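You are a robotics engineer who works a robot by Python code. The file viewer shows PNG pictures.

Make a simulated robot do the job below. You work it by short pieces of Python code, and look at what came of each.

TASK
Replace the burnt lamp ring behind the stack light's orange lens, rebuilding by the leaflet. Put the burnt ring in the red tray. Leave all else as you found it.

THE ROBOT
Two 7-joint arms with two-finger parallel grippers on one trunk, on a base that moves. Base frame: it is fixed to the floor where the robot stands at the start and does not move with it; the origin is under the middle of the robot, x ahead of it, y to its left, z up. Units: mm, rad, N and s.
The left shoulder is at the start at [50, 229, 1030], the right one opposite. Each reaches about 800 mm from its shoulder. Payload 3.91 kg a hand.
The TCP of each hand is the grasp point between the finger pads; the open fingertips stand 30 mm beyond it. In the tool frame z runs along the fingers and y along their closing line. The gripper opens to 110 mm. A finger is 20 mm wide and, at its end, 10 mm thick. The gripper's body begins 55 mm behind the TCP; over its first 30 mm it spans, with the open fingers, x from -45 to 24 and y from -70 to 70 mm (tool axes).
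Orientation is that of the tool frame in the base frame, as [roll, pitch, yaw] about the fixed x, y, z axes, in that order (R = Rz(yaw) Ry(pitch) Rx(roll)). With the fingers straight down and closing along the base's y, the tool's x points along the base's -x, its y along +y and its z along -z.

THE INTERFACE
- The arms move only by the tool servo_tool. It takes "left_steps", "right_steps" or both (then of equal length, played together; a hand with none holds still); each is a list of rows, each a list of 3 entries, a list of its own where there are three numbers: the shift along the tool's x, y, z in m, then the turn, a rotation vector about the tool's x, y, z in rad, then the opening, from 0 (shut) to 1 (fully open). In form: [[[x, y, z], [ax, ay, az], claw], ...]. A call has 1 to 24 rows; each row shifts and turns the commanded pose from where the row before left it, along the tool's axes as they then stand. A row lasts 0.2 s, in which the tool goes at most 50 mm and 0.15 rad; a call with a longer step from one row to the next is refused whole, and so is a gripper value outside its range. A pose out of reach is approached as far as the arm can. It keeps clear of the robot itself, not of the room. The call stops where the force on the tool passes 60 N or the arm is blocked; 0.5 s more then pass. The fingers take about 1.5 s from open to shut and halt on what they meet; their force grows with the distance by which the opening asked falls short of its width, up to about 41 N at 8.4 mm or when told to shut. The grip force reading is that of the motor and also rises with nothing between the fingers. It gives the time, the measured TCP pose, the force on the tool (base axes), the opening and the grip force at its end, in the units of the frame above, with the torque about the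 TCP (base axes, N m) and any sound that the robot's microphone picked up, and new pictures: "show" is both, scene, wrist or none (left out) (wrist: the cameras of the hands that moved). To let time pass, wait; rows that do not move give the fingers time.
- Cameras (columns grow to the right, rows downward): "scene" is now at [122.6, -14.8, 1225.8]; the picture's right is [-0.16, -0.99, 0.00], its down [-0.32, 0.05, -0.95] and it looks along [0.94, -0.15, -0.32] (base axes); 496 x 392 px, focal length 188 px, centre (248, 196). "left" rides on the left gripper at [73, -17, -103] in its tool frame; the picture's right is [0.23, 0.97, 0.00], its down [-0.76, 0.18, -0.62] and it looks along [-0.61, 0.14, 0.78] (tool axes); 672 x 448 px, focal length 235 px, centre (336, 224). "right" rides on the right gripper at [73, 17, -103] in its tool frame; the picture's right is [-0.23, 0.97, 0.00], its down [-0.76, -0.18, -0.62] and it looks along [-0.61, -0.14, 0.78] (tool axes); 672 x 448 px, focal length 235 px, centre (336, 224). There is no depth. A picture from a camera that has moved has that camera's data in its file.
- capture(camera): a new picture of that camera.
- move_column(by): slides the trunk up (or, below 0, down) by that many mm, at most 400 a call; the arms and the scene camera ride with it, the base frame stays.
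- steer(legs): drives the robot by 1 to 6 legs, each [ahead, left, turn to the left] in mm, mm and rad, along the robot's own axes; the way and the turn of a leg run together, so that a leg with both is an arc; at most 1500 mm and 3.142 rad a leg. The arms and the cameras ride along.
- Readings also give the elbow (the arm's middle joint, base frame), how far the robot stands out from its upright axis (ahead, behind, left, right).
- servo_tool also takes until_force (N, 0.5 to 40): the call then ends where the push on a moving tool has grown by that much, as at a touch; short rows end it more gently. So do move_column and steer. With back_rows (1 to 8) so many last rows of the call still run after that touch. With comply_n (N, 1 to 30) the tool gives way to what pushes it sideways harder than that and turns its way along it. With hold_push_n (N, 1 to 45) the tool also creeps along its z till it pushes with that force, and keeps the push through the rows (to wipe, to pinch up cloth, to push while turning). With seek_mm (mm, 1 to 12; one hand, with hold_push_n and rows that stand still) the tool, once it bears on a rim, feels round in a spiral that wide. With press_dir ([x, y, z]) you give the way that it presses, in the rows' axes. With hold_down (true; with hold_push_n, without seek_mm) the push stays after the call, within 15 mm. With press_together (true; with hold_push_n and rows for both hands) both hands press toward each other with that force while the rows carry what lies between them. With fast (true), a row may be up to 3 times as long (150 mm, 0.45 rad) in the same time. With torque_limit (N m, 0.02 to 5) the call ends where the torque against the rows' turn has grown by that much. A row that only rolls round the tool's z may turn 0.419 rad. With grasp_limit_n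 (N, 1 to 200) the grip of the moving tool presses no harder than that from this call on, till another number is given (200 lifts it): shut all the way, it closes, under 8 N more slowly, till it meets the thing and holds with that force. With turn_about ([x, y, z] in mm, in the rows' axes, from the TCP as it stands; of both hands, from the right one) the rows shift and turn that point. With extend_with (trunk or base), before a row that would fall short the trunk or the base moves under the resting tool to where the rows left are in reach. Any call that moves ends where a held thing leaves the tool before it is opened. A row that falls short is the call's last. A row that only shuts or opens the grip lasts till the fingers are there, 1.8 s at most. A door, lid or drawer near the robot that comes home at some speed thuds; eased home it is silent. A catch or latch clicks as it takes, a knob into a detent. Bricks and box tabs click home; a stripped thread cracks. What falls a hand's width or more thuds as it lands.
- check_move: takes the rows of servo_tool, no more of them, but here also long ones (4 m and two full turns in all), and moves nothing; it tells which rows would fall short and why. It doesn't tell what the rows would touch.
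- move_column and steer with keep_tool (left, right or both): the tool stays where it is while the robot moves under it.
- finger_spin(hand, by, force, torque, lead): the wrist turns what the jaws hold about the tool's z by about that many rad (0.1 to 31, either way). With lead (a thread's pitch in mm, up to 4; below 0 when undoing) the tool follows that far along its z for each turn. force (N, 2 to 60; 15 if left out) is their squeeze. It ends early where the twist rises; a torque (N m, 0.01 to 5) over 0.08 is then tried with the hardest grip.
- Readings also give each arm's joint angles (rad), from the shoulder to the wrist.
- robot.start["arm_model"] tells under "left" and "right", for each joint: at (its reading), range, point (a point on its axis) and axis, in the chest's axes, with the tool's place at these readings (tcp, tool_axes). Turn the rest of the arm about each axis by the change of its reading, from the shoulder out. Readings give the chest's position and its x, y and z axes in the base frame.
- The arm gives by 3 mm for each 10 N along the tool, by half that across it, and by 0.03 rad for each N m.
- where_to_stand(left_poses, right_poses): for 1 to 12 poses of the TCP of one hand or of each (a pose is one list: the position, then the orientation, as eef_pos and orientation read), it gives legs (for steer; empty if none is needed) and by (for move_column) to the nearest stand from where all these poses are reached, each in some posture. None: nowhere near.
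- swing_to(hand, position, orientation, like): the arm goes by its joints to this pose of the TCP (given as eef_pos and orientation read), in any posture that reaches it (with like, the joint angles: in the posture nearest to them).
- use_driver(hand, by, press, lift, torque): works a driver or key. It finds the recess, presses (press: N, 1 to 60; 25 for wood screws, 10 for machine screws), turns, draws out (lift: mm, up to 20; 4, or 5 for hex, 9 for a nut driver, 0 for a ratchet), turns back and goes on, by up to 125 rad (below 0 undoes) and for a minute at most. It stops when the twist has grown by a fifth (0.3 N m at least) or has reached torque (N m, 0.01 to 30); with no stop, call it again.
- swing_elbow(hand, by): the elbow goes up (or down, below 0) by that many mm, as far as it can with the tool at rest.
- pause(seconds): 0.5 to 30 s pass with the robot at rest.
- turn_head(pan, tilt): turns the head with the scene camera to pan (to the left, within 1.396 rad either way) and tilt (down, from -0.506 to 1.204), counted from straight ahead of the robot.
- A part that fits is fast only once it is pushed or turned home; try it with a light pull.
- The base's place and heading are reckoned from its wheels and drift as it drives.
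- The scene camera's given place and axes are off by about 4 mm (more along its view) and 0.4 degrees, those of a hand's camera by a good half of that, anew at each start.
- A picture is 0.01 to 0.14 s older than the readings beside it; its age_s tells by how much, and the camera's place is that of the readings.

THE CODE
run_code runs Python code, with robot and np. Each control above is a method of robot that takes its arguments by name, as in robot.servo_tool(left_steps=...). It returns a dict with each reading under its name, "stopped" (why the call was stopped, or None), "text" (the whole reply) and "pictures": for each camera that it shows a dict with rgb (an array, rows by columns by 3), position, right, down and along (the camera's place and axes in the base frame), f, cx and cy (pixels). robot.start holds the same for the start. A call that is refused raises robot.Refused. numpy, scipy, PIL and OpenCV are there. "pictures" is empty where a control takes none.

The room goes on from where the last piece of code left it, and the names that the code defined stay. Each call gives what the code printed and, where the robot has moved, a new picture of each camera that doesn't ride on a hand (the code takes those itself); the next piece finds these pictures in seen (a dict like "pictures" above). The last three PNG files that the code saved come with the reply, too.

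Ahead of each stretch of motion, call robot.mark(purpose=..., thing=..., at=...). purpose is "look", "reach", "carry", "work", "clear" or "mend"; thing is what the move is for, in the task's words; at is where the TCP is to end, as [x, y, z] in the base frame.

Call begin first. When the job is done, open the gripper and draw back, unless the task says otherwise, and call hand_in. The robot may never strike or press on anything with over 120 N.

Request:
begin()

```text
The code runs in /workdir/runs/start0.
time: 0.0
left_eef_pos: [396.6, 126.7, 1143.4]
left_orientation: [-3.141, 0.001, -3.14]
left_ft_force: [1.3, 0.4, -0.9]
left_ft_torque: [0.0, 0.0, -0.01]
left_width: 109.9
left_finger_force: 0.2
left_joint angles: [2.199, 0.517, -1.438, 1.508, -1.005, 2.011, -1.981]
left_elbow: [274.8, 365.6, 1195.5]
right_eef_pos: [389.2, -281.5, 1151.2]
right_orientation: [-3.141, -0.001, -3.141]
right_ft_force: [0.5, -0.4, -0.5]
right_ft_torque: [0.03, 0.06, 0.0]
right_width: 110.0
right_finger_force: 0.1
right_joint angles: [-0.286, 2.443, 0.731, 1.548, -0.724, 1.791, -2.606]
right_elbow: [136.3, -420.6, 1261.8]
trunk travel left (down, up): [-250.0, 253.0]
robot x, y, heading: [1.3, -0.2, -0.002]
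stands out: [442.0, 295.0, 430.0, 492.0]
chest position: [1.2, 0.3, 1030.0]
chest axes: [[1.0, 0.0, 0.0], [0.0, 1.0, 0.0], [0.0, 0.0, 1.0]]
head pan, tilt: [-0.157, 0.326]
at 0 s; pictures: scene
```

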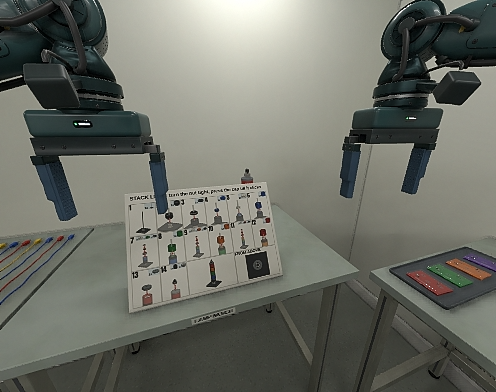

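```python
from PIL import Image
import numpy as np
print(robot.start.keys())
def save(p,name,scale=1):
    im=Image.fromarray(np.asarray(p['rgb']).astype('uint8'))
    if scale!=1: im=im.resize((int(im.width*scale),int(im.height*scale)),Image.LANCZOS)
    im.save(name)
r=robot.capture(camera='scene'); print(r.keys()); print(r['text'])
P=r['pictures']['scene']; save(P,'s.png',3)
for c in ['left','right']:
    r=robot.capture(camera=c); p=r['pictures'][c]; save(p,c+'.png',2)
    print({k:v for k,v in p.items() if k!='rgb'})
print(robot.start['arm_model'])
```

```text
dict_keys(['stopped', 'text', 'time', 'left_eef_pos', 'left_orientation', 'left_ft_force', 'left_ft_torque', 'left_width', 'left_finger_force', 'left_joint angles', 'left_elbow', 'right_eef_pos', 'right_orientation', 'right_ft_force', 'right_ft_torque', 'right_width', 'right_finger_force', 'right_joint angles', 'right_elbow', 'trunk travel left (down, up)', 'robot x, y, heading', 'stands out', 'chest position', 'chest axes', 'head pan, tilt', 'pictures', 'arm_model'])
dict_keys(['stopped', 'text', 'taken', 'pictures'])
taken
{'position': array([ 322.8,  109.5, 1246. ]), 'right': array([-2.285e-01,  9.736e-01, -3.000e-04]), 'down': array([0.7603, 0.1786, 0.6245]), 'along': array([ 0.6079,  0.1424, -0.7811]), 'f': 235.2, 'cx': 336.0, 'cy': 224.0, 'age_s': 0.093}
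{'position': array([ 316.7, -264.7, 1255.3]), 'right': array([2.258e-01, 9.741e-01, 8.000e-04]), 'down': array([ 0.7613, -0.177 ,  0.6238]), 'along': array([ 0.6078, -0.1402, -0.7816]), 'f': 235.2, 'cx': 336.0, 'cy': 224.0, 'age_s': 0.072}
{'left': {'at': [2.19877, 0.51644, -1.43833, 1.50779, -1.00583, 2.00992, -1.9813], 'range': [[-1.15192, 2.96706], [-0.40143, 2.56563], [-2.56563, 2.56563], [0.03491, 2.51327], [-2.86234, 2.86234], [-2.00713, 2.00713], [-3.00197, 3.00197]], 'point': [[50.0, 164.6, 0.0], [50.0, 229.0, 0.0], [115.4, 274.9, 47.5], [274.5, 364.8, 166.3], [322.9, 296.2, 216.8], [396.8, 127.0, 303.7], [396.8, 127.0, 248.7]], 'axis': [[0.0, -1.0, 0.0], [-0.5875, 0.0, 0.8092], [-0.7037, -0.4938, -0.5109], [0.6351, -0.1149, -0.7638], [-0.3621, 0.8292, -0.4258], [0.9163, 0.4005, 0.0007], [-0.001, 0.0004, 1.0]], 'slides': [False, False, False, False, False, False, False], 'tcp': [397.0, 126.9, 113.7], 'tool_axes': [[-1.0, -0.0015, -0.001], [-0.0015, 1.0, -0.0004], [0.001, -0.0004, -1.0]]}, 'right': {'at': [-0.28554, 2.44398, 0.73164, 1.54881, -0.72449, 1.79036, -2.60578], 'range': [[-1.15192, 2.96706], [-0.40143, 2.56563], [-2.56563, 2.56563], [0.03491, 2.51327], [-2.86234, 2.86234], [-2.00713, 2.00713], [-3.00197, 3.00197]], 'point': [[50.0, -164.6, 0.0], [50.0, -229.0, 0.0], [70.1, -288.7, 68.4], [133.6, -417.9, 232.0], [218.1, -383.2, 267.6], [389.4, -281.6, 312.1], [389.4, -281.6, 257.1]], 'axis': [[0.0, -1.0, 0.0], [-0.9595, 0.0, 0.2816], [0.2158, -0.6424, 0.7354], [-0.5064, 0.5703, 0.6468], [0.8394, 0.4978, 0.2183], [-0.5101, 0.8601, 0.0001], [0.0004, 0.0003, -1.0]], 'slides': [False, False, False, False, False, False, False], 'tcp': [389.4, -281.6, 122.1], 'tool_axes': [[-1.0, 0.0004, -0.0004], [0.0004, 1.0, 0.0003], [0.0004, 0.0003, -1.0]]}}
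at 0 s; pictures: s.png, left.png, right.png
```

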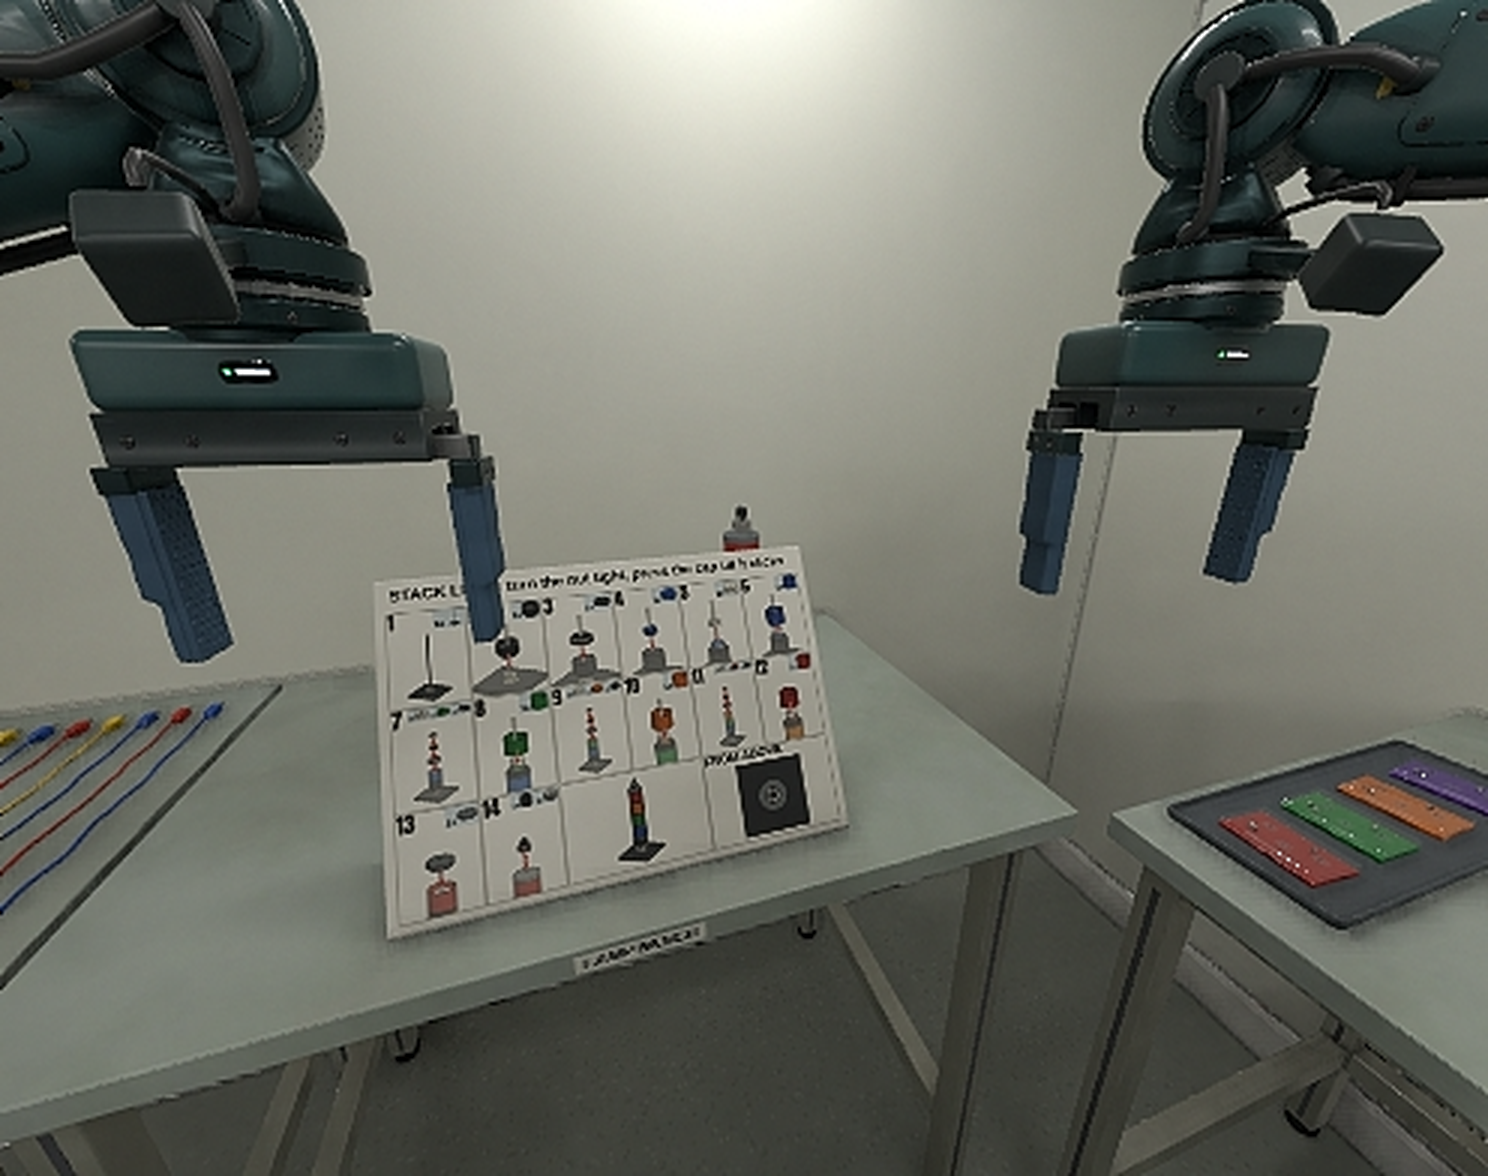

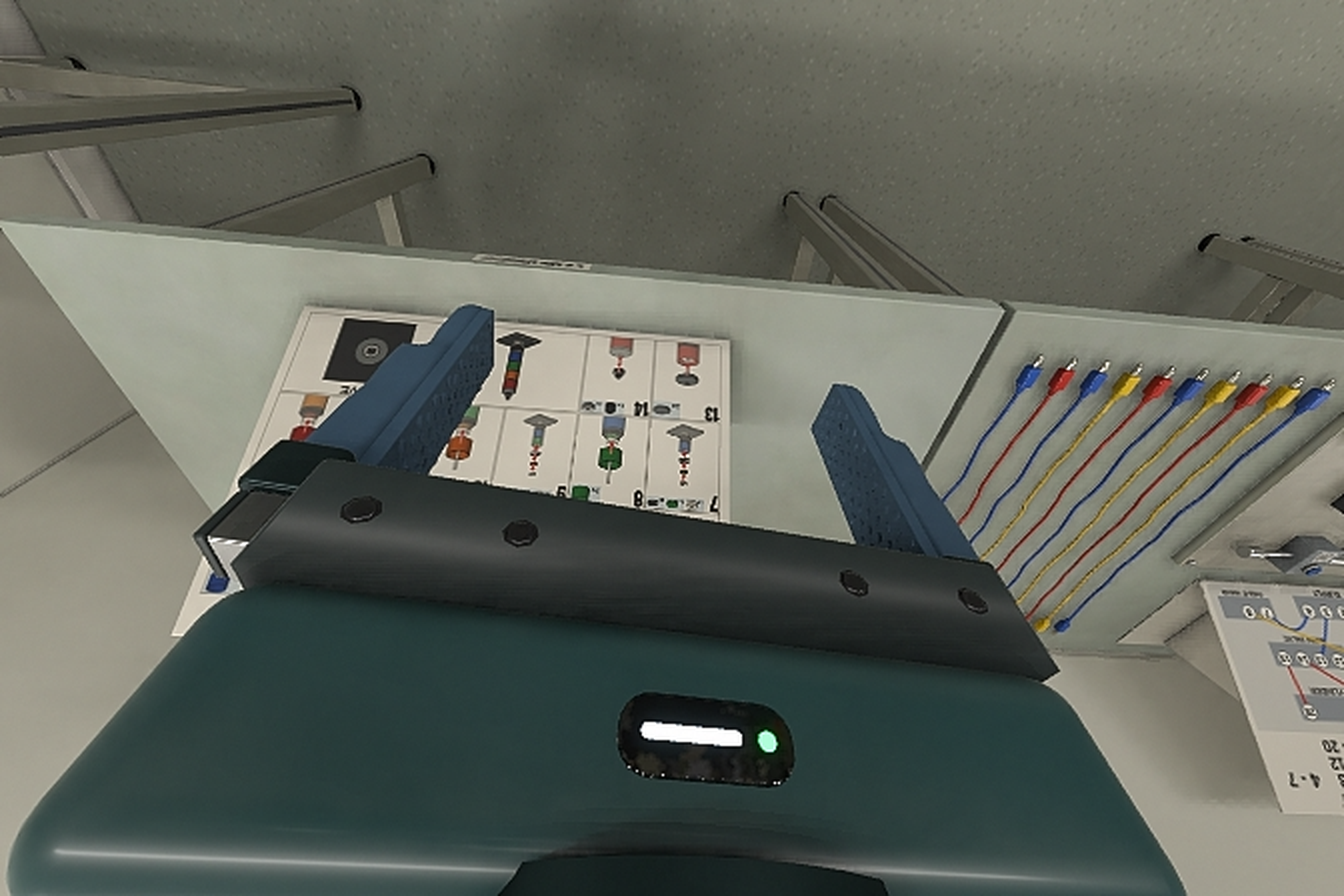

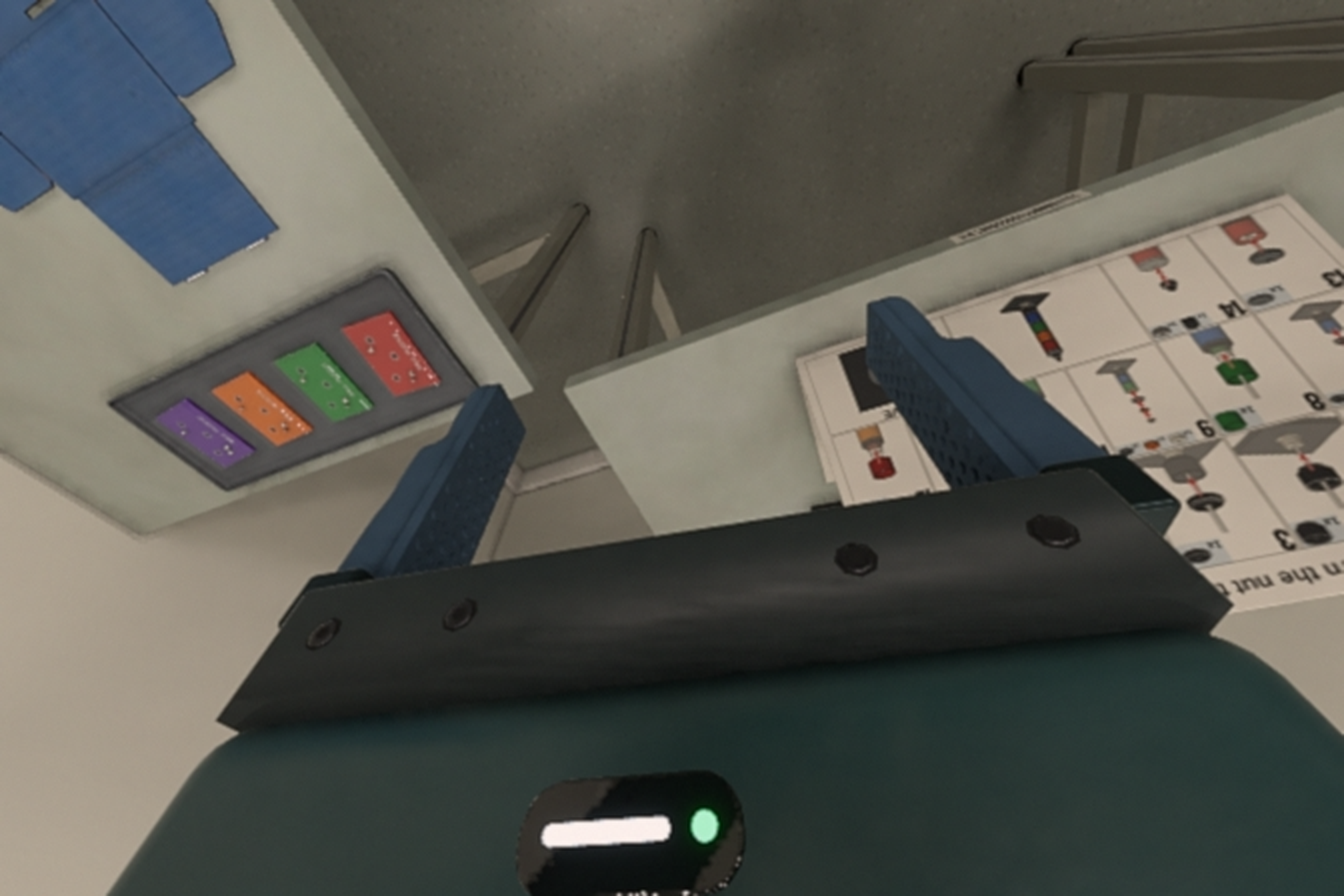

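```python
robot.mark(purpose='look',thing='bench, stack light and red tray',at=[396.6,126.7,1143.4])
r=robot.turn_head(pan=0.9,tilt=0.45); A=r['pictures']['scene']; save(A,'a.png',3)
print({k:v for k,v in A.items() if k!='rgb'})
r=robot.turn_head(pan=-1.1,tilt=0.45); B=r['pictures']['scene']; save(B,'b.png',3)
print({k:v for k,v in B.items() if k!='rgb'})
```

```text
{'position': array([  87. ,   72.9, 1214. ]), 'right': array([ 0.7843, -0.6204,  0.    ]), 'down': array([-0.2703, -0.3416, -0.9001]), 'along': array([ 0.5585,  0.7059, -0.4356]), 'f': 187.7, 'cx': 248.0, 'cy': 196.0, 'age_s': 0.084}
{'position': array([  71.6,  -82.9, 1214. ]), 'right': array([-0.8907, -0.4546,  0.    ]), 'down': array([-0.1981,  0.3881, -0.9001]), 'along': array([ 0.4092, -0.8017, -0.4357]), 'f': 187.7, 'cx': 248.0, 'cy': 196.0, 'age_s': 0.091}
at 4 s; pictures: scene, a.png, b.png
```

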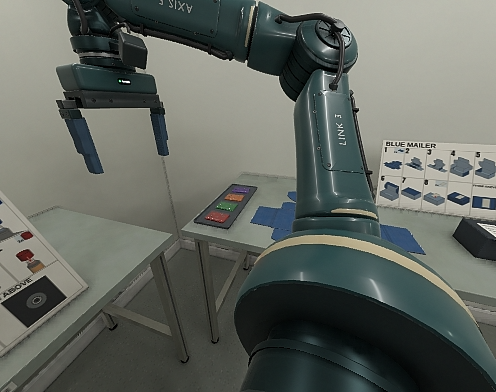

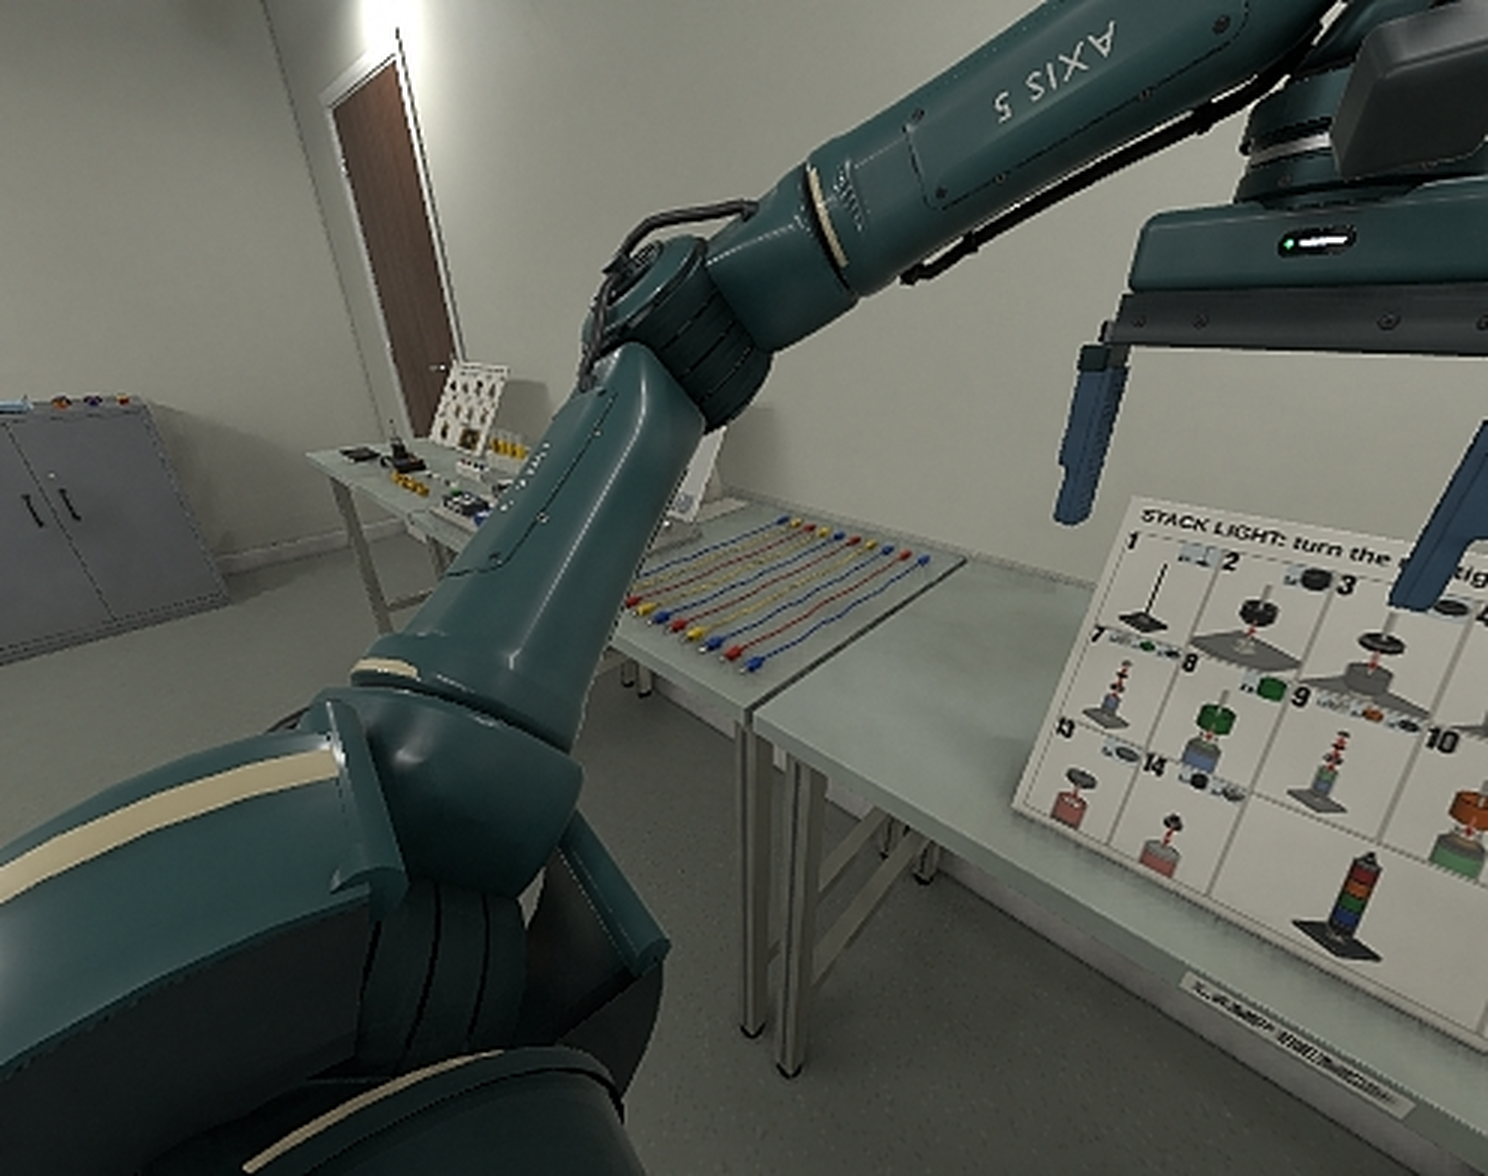

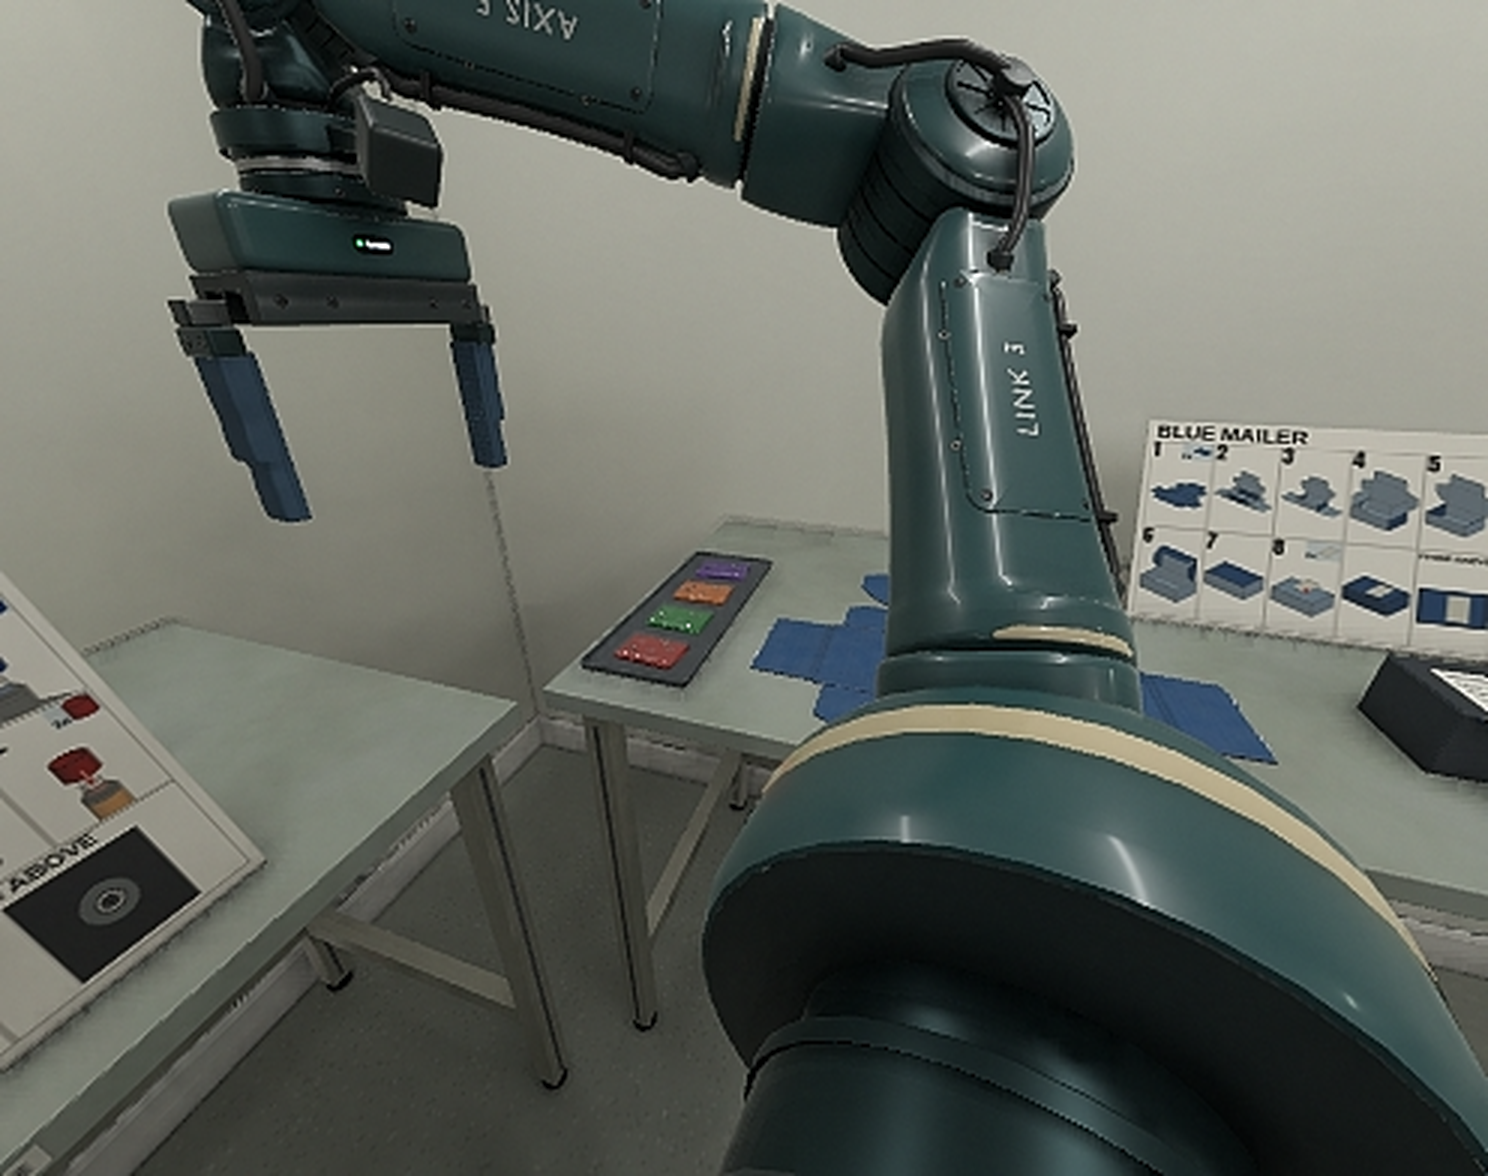

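```python
def ray(p,u,v):
    d=np.array(p['along'])+np.array(p['right'])*(u-p['cx'])/p['f']+np.array(p['down'])*(v-p['cy'])/p['f']
    return np.array(p['position'],float), d/np.linalg.norm(d)
def tri(obs):
    M=np.zeros((3,3));b=np.zeros(3)
    for p,u,v in obs:
        o,d=ray(p,u,v);Q=np.eye(3)-np.outer(d,d);M+=Q;b+=Q@o
    x=np.linalg.solve(M,b)
    res=[np.linalg.norm(np.cross(x-ray(p,u,v)[0],ray(p,u,v)[1])) for p,u,v in obs]
    return x.round(1),np.round(res,1)
def onz(p,u,v,z):
    o,d=ray(p,u,v);return (o+d*(z-o[2])/d[2]).round(1)
def proj(p,X):
    d=np.array(X,float)-np.array(p['position']);z=d@np.array(p['along'])
    return np.array([p['cx']+p['f']*(d@np.array(p['right']))/z,p['cy']+p['f']*(d@np.array(p['down']))/z])
def crop(p,box,name,scale=6):
    im=Image.fromarray(np.asarray(p['rgb']).astype('uint8')).crop(box)
    im.resize((int(im.width*scale),int(im.height*scale)),Image.BICUBIC).save(name)
L0=robot.capture(camera='left')['pictures']['left'];R0=robot.capture(camera='right')['pictures']['right']
print('corner',tri([(P,1077/3,812/3),(B,518/3,703/3),(R0,566/2,383/2)]))
print('leaf BL',tri([(P,388/3,938/3),(A,1013/3,808/3),(L0,730/2,340/2),(R0,1286/2,195/2)]))
print('leaf BR',tri([(P,848/3,826/3),(B,266/3,860/3),(L0,304/2,306/2),(R0,797/2,355/2)]))
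print('leaf TR',tri([(P,799/3,546/3),(L0,173/2,636/2)]))
print('leaf TL',tri([(P,373/3,582/3),(A,1132/3,496/3)]))
print('left corner',tri([(A,753/3,712/3),(L0,1003/2,303/2)]))
crop(P,(115,160,295,325),'c1.png',8)
crop(A,(0,110,200,200),'c2.png',7)
```

```text
corner (array([ 547.9, -437. ,  810.2]), array([2.1, 2.1, 0.6]))
leaf BL (array([509.1, 215. , 813.8]), array([5. , 1.8, 3.7, 3.9]))
leaf BR (array([ 570. , -190.9,  810.8]), array([3.1, 2.6, 2.6, 1.7]))
leaf TR (array([ 716.5, -170.6, 1066.9]), array([2.2, 2.2]))
leaf TL (array([ 640.4,  234.5, 1073.1]), array([1.2, 1.2]))
left corner (array([419.5, 470.1, 800.5]), array([5.8, 5.8]))
at 4 s; pictures: c1.png, c2.png
```

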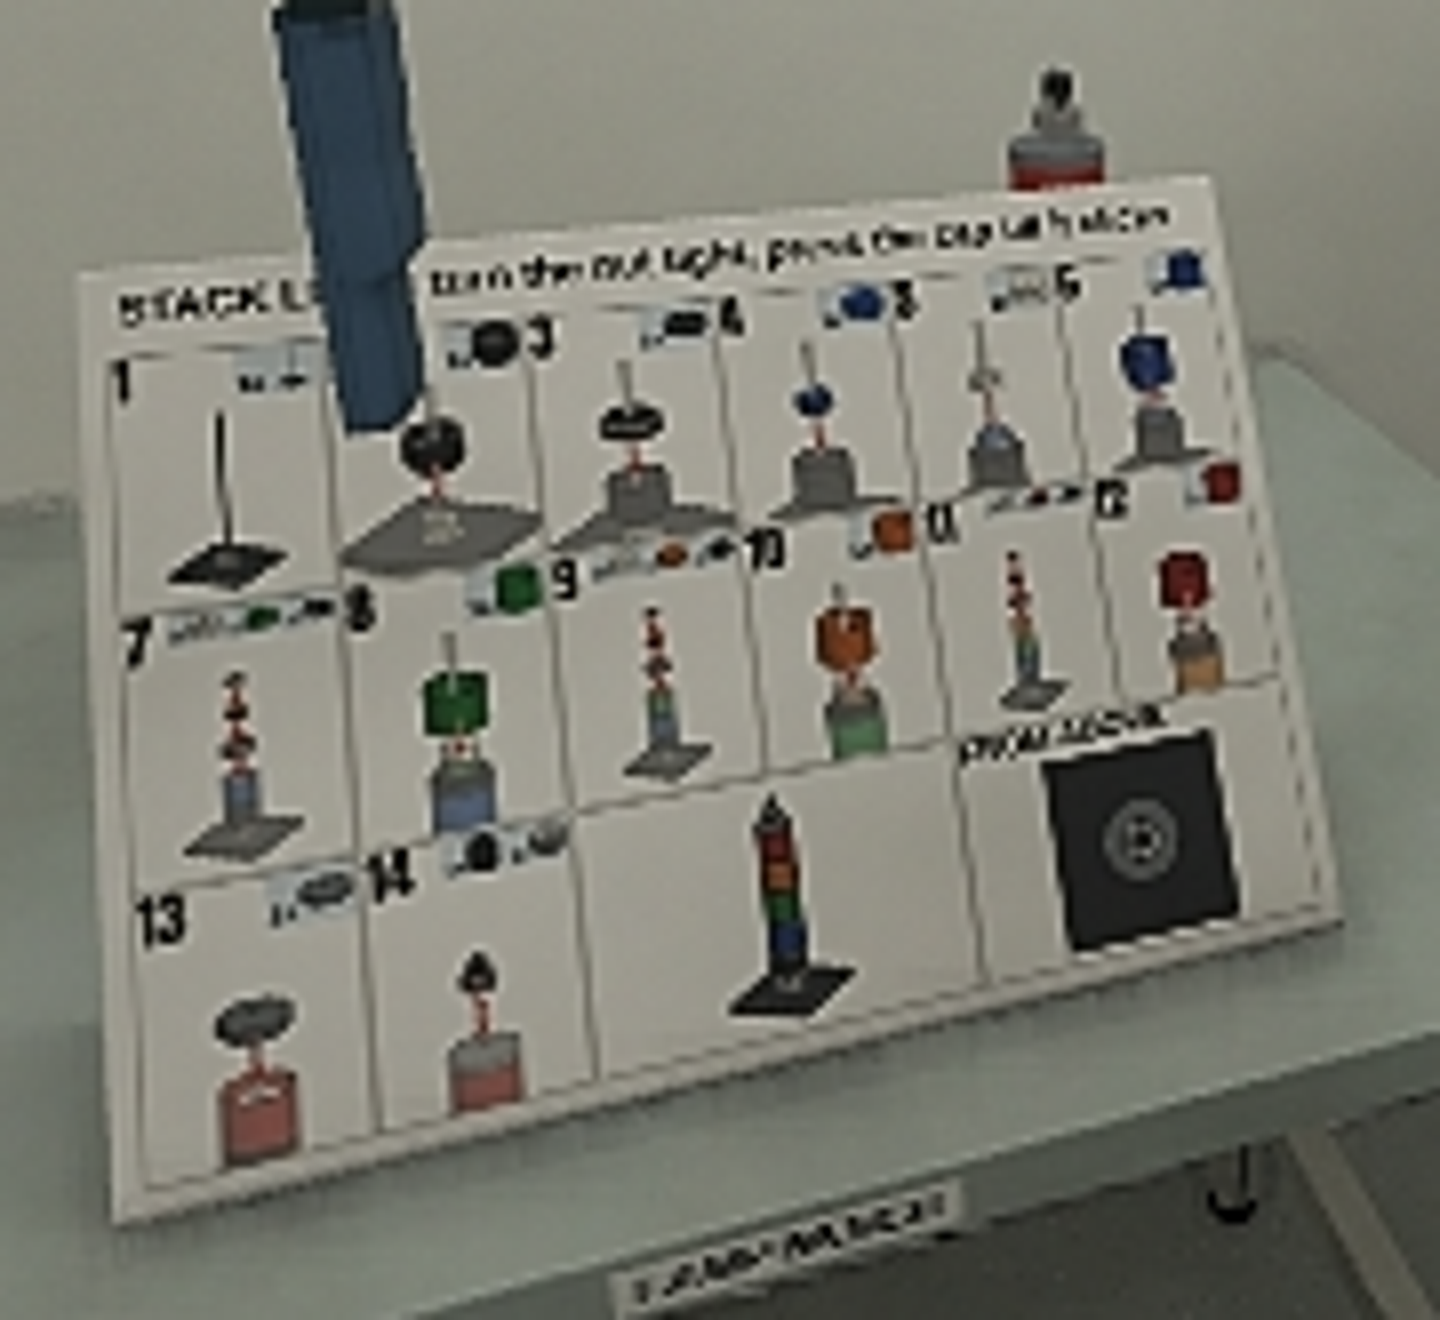

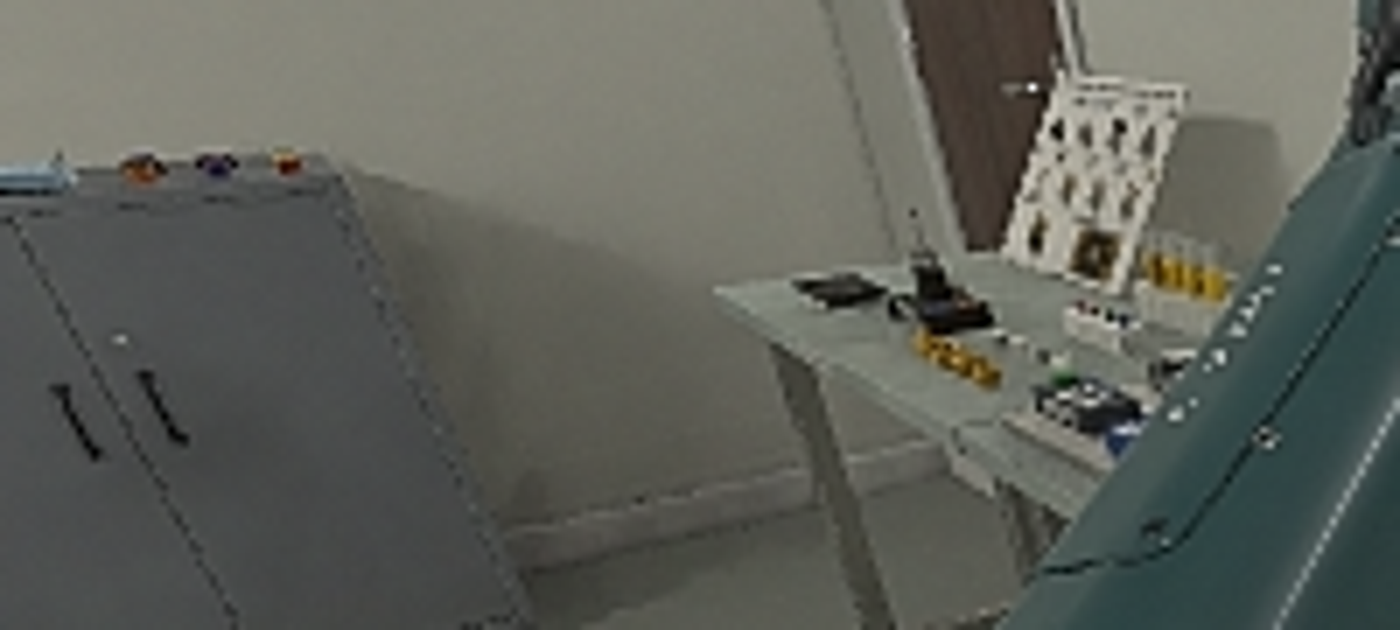

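```python
robot.mark(purpose='look',thing='stack light behind the leaflet',at=[396.6,126.7,1390])
r=robot.move_column(by=245); print(r['text'])
r=robot.turn_head(pan=-0.1,tilt=0.6); C=r['pictures']['scene']; save(C,'a.png',3)
print({k:v for k,v in C.items() if k!='rgb'})
L1=robot.capture(camera='left')['pictures']['left'];R1=robot.capture(camera='right')['pictures']['right']
def saveR(p,name,scale=2):
    im=Image.fromarray(np.asarray(p['rgb']).astype('uint8')).rotate(180)
    im.resize((int(im.width*scale),int(im.height*scale)),Image.LANCZOS).save(name)
saveR(L1,'left.png');saveR(R1,'right.png')
```

```text
time: 7.5
left_eef_pos: [397.0, 126.8, 1387.6]
left_orientation: [-3.141, -0.001, -3.14]
left_ft_force: [-0.3, 0.1, -0.6]
left_ft_torque: [-0.04, -0.03, -0.01]
left_width: 109.9
left_finger_force: 0.0
left_joint angles: [2.194, 0.52, -1.436, 1.513, -1.007, 2.007, -1.979]
left_elbow: [275.6, 365.9, 1441.1]
right_eef_pos: [389.3, -281.4, 1395.6]
right_orientation: [-3.141, -0.001, 3.14]
right_ft_force: [-0.6, 0.6, -0.7]
right_ft_torque: [0.04, 0.02, 0.01]
right_width: 110.0
right_finger_force: 0.1
right_joint angles: [-0.284, 2.442, 0.73, 1.555, -0.726, 1.787, -2.604]
right_elbow: [131.0, -418.6, 1505.3]
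trunk travel left (down, up): [-495.0, 8.0]
robot x, y, heading: [1.3, -0.2, -0.002]
stands out: [442.0, 295.0, 431.0, 493.0]
chest position: [0.0, 0.1, 1274.6]
chest axes: [[1.0, 0.0, -0.0001], [0.0, 1.0, 0.0], [0.0001, 0.0, 1.0]]
head pan, tilt: [-1.1, 0.45]
{'position': array([ 118.3,   -8.8, 1445.9]), 'right': array([-0.0984, -0.9951,  0.    ]), 'down': array([-0.5613,  0.0555, -0.8257]), 'along': array([ 0.8217, -0.0813, -0.5641]), 'f': 187.7, 'cx': 248.0, 'cy': 196.0, 'age_s': 0.061}
at 9 s; pictures: scene, a.png, left.png, right.png
```

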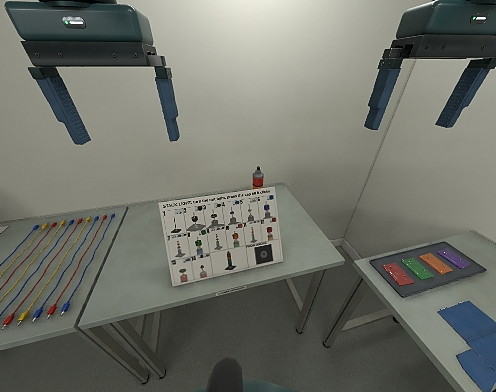

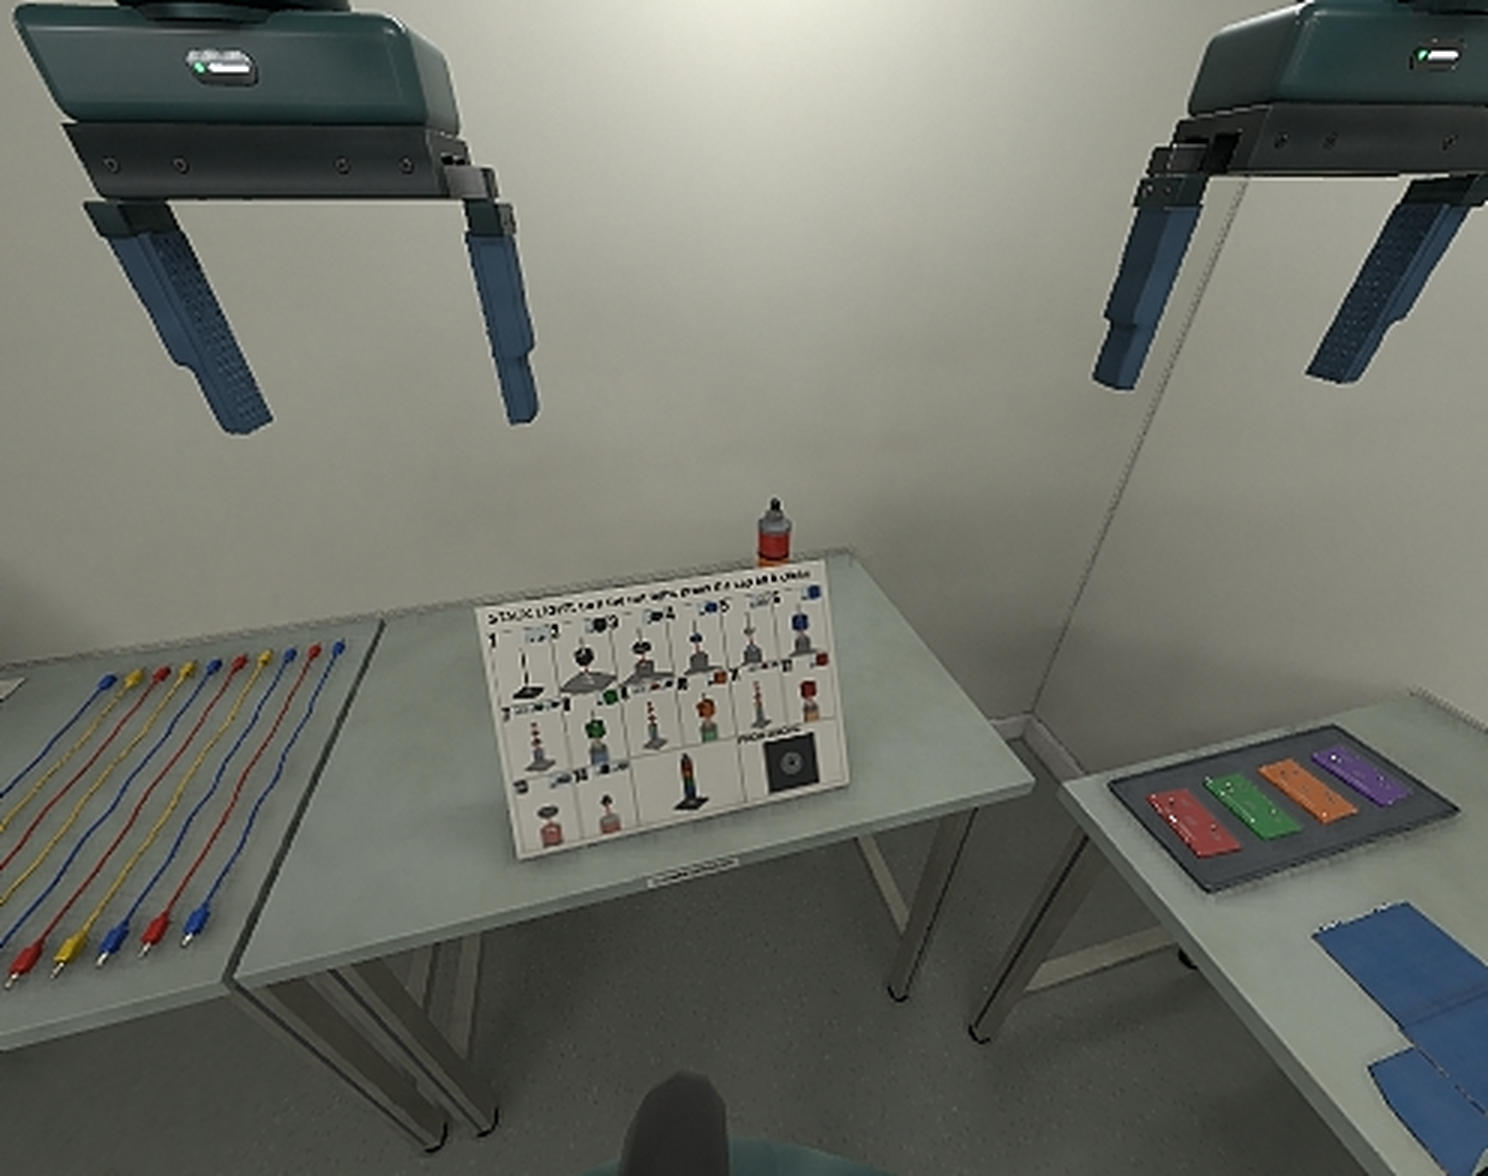

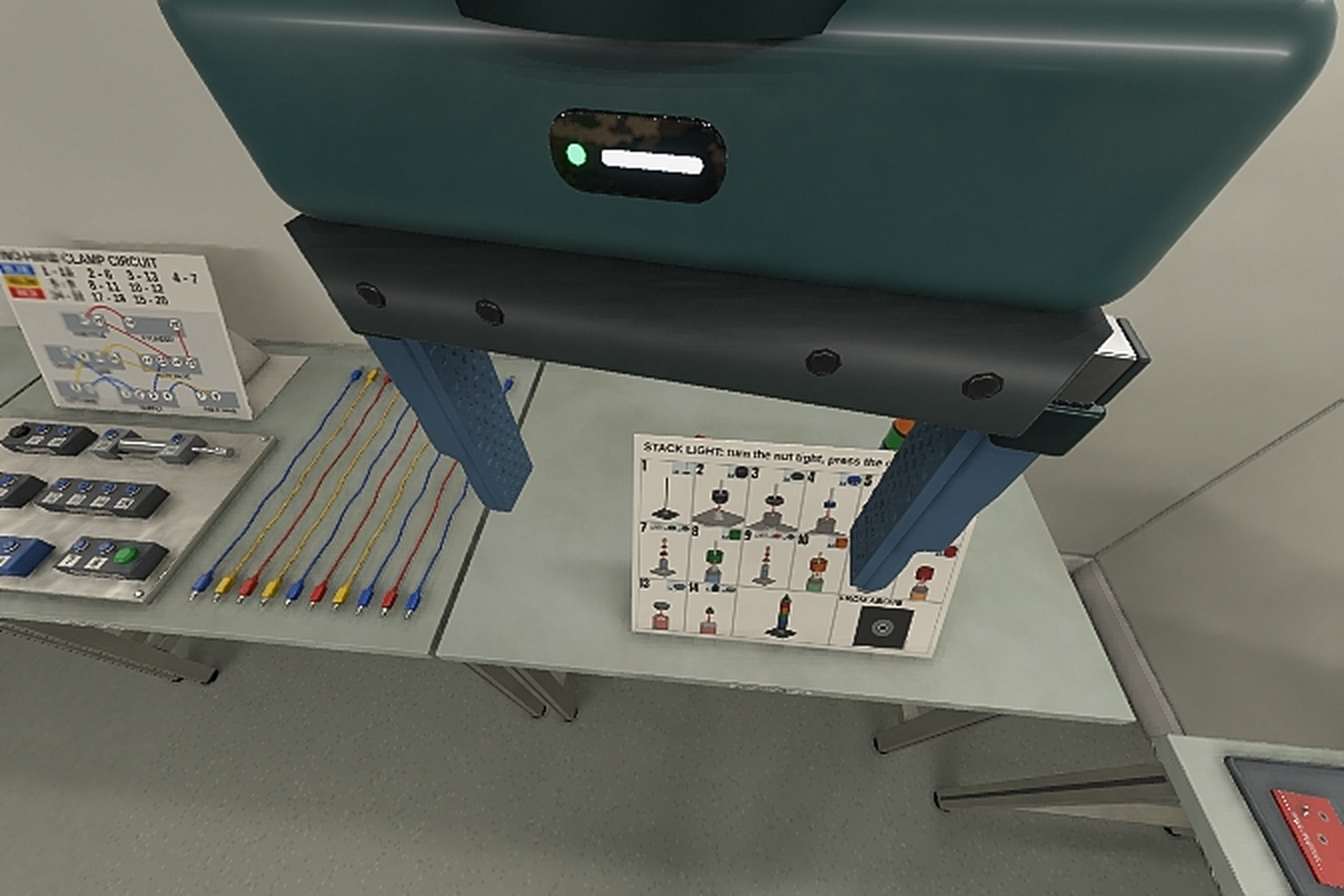

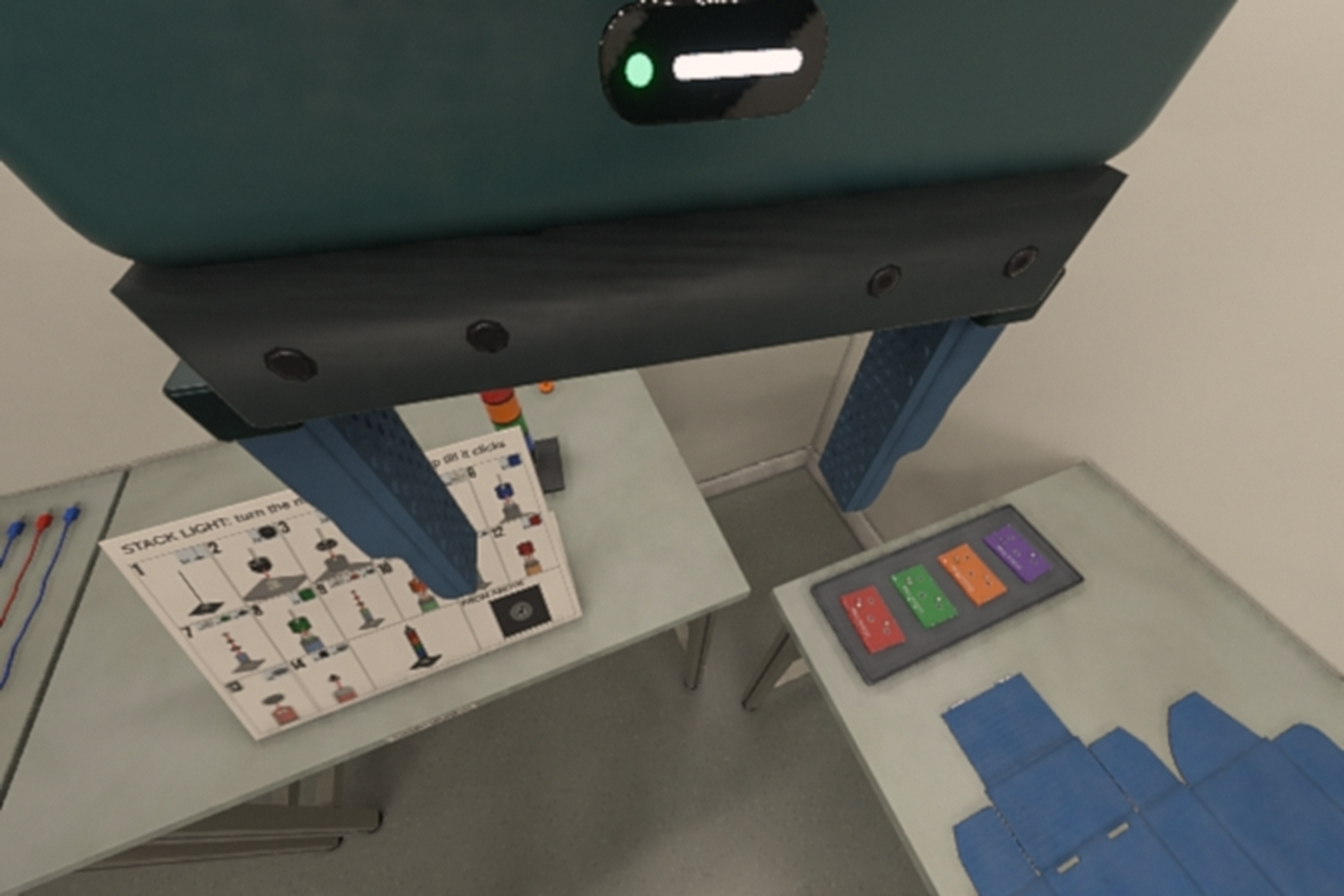

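```python
print('top',tri([(P,741/3,507/3),(C,775/3,499/3)]))
def unR(u,v,s=2): return (672-u/s,448-v/s)
print('spare',onz(R1,*unR(546,388),815))
print('red',onz(L1,*unR(700,437),825))
print('back right corner',onz(R1,*unR(636,369),810),onz(C,848/3,550/3,810))
print('back left corner',onz(L1,*unR(545,362),810),onz(C,384/3,621/3,810))
print('front left',onz(L1,*unR(438,655),810),onz(C,233/3,975/3,810))
print('front right',onz(L1,*unR(1134,720),810),onz(C,1033/3,781/3,810),onz(R1,*unR(750,592),810))
print('plate',onz(R1,*unR(557,437),820),onz(R1,*unR(565,488),820))
print('other bench',onz(R1,*unR(773,588),810),onz(R1,*unR(935,890),810),onz(C,1060/3,783/3,810))
crop(C,(150,160,295,300),'c1.png',9)
im=Image.fromarray(L1['rgb']).rotate(180).crop((310,205,500,335));im.resize((190*8,130*8),Image.BICUBIC).save('c2.png')
```

```text
top (array([ 869.2, -129.1, 1086.1]), array([0.1, 0.1]))
spare [1062.8 -171.   815. ]
red [877.5 187.  825. ]
back right corner [1082.8 -363.8  810. ] [1170.8 -345.1  810. ]
back left corner [1021.1  556.6  810. ] [1002.6  570.7  810. ]
front left [425.3 463.5 810. ] [413.5 474.4 810. ]
front right [ 556.6 -437.1  810. ] [ 552.8 -438.9  810. ] [ 555.2 -440.7  810. ]
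plate [ 919.7 -183.2  820. ] [ 800.6 -187.5  820. ]
other bench [ 553.1 -476.6  810. ] [ 198.3 -525.5  810. ] [ 546.3 -473.   810. ]
at 9 s; pictures: c1.png, c2.png
```

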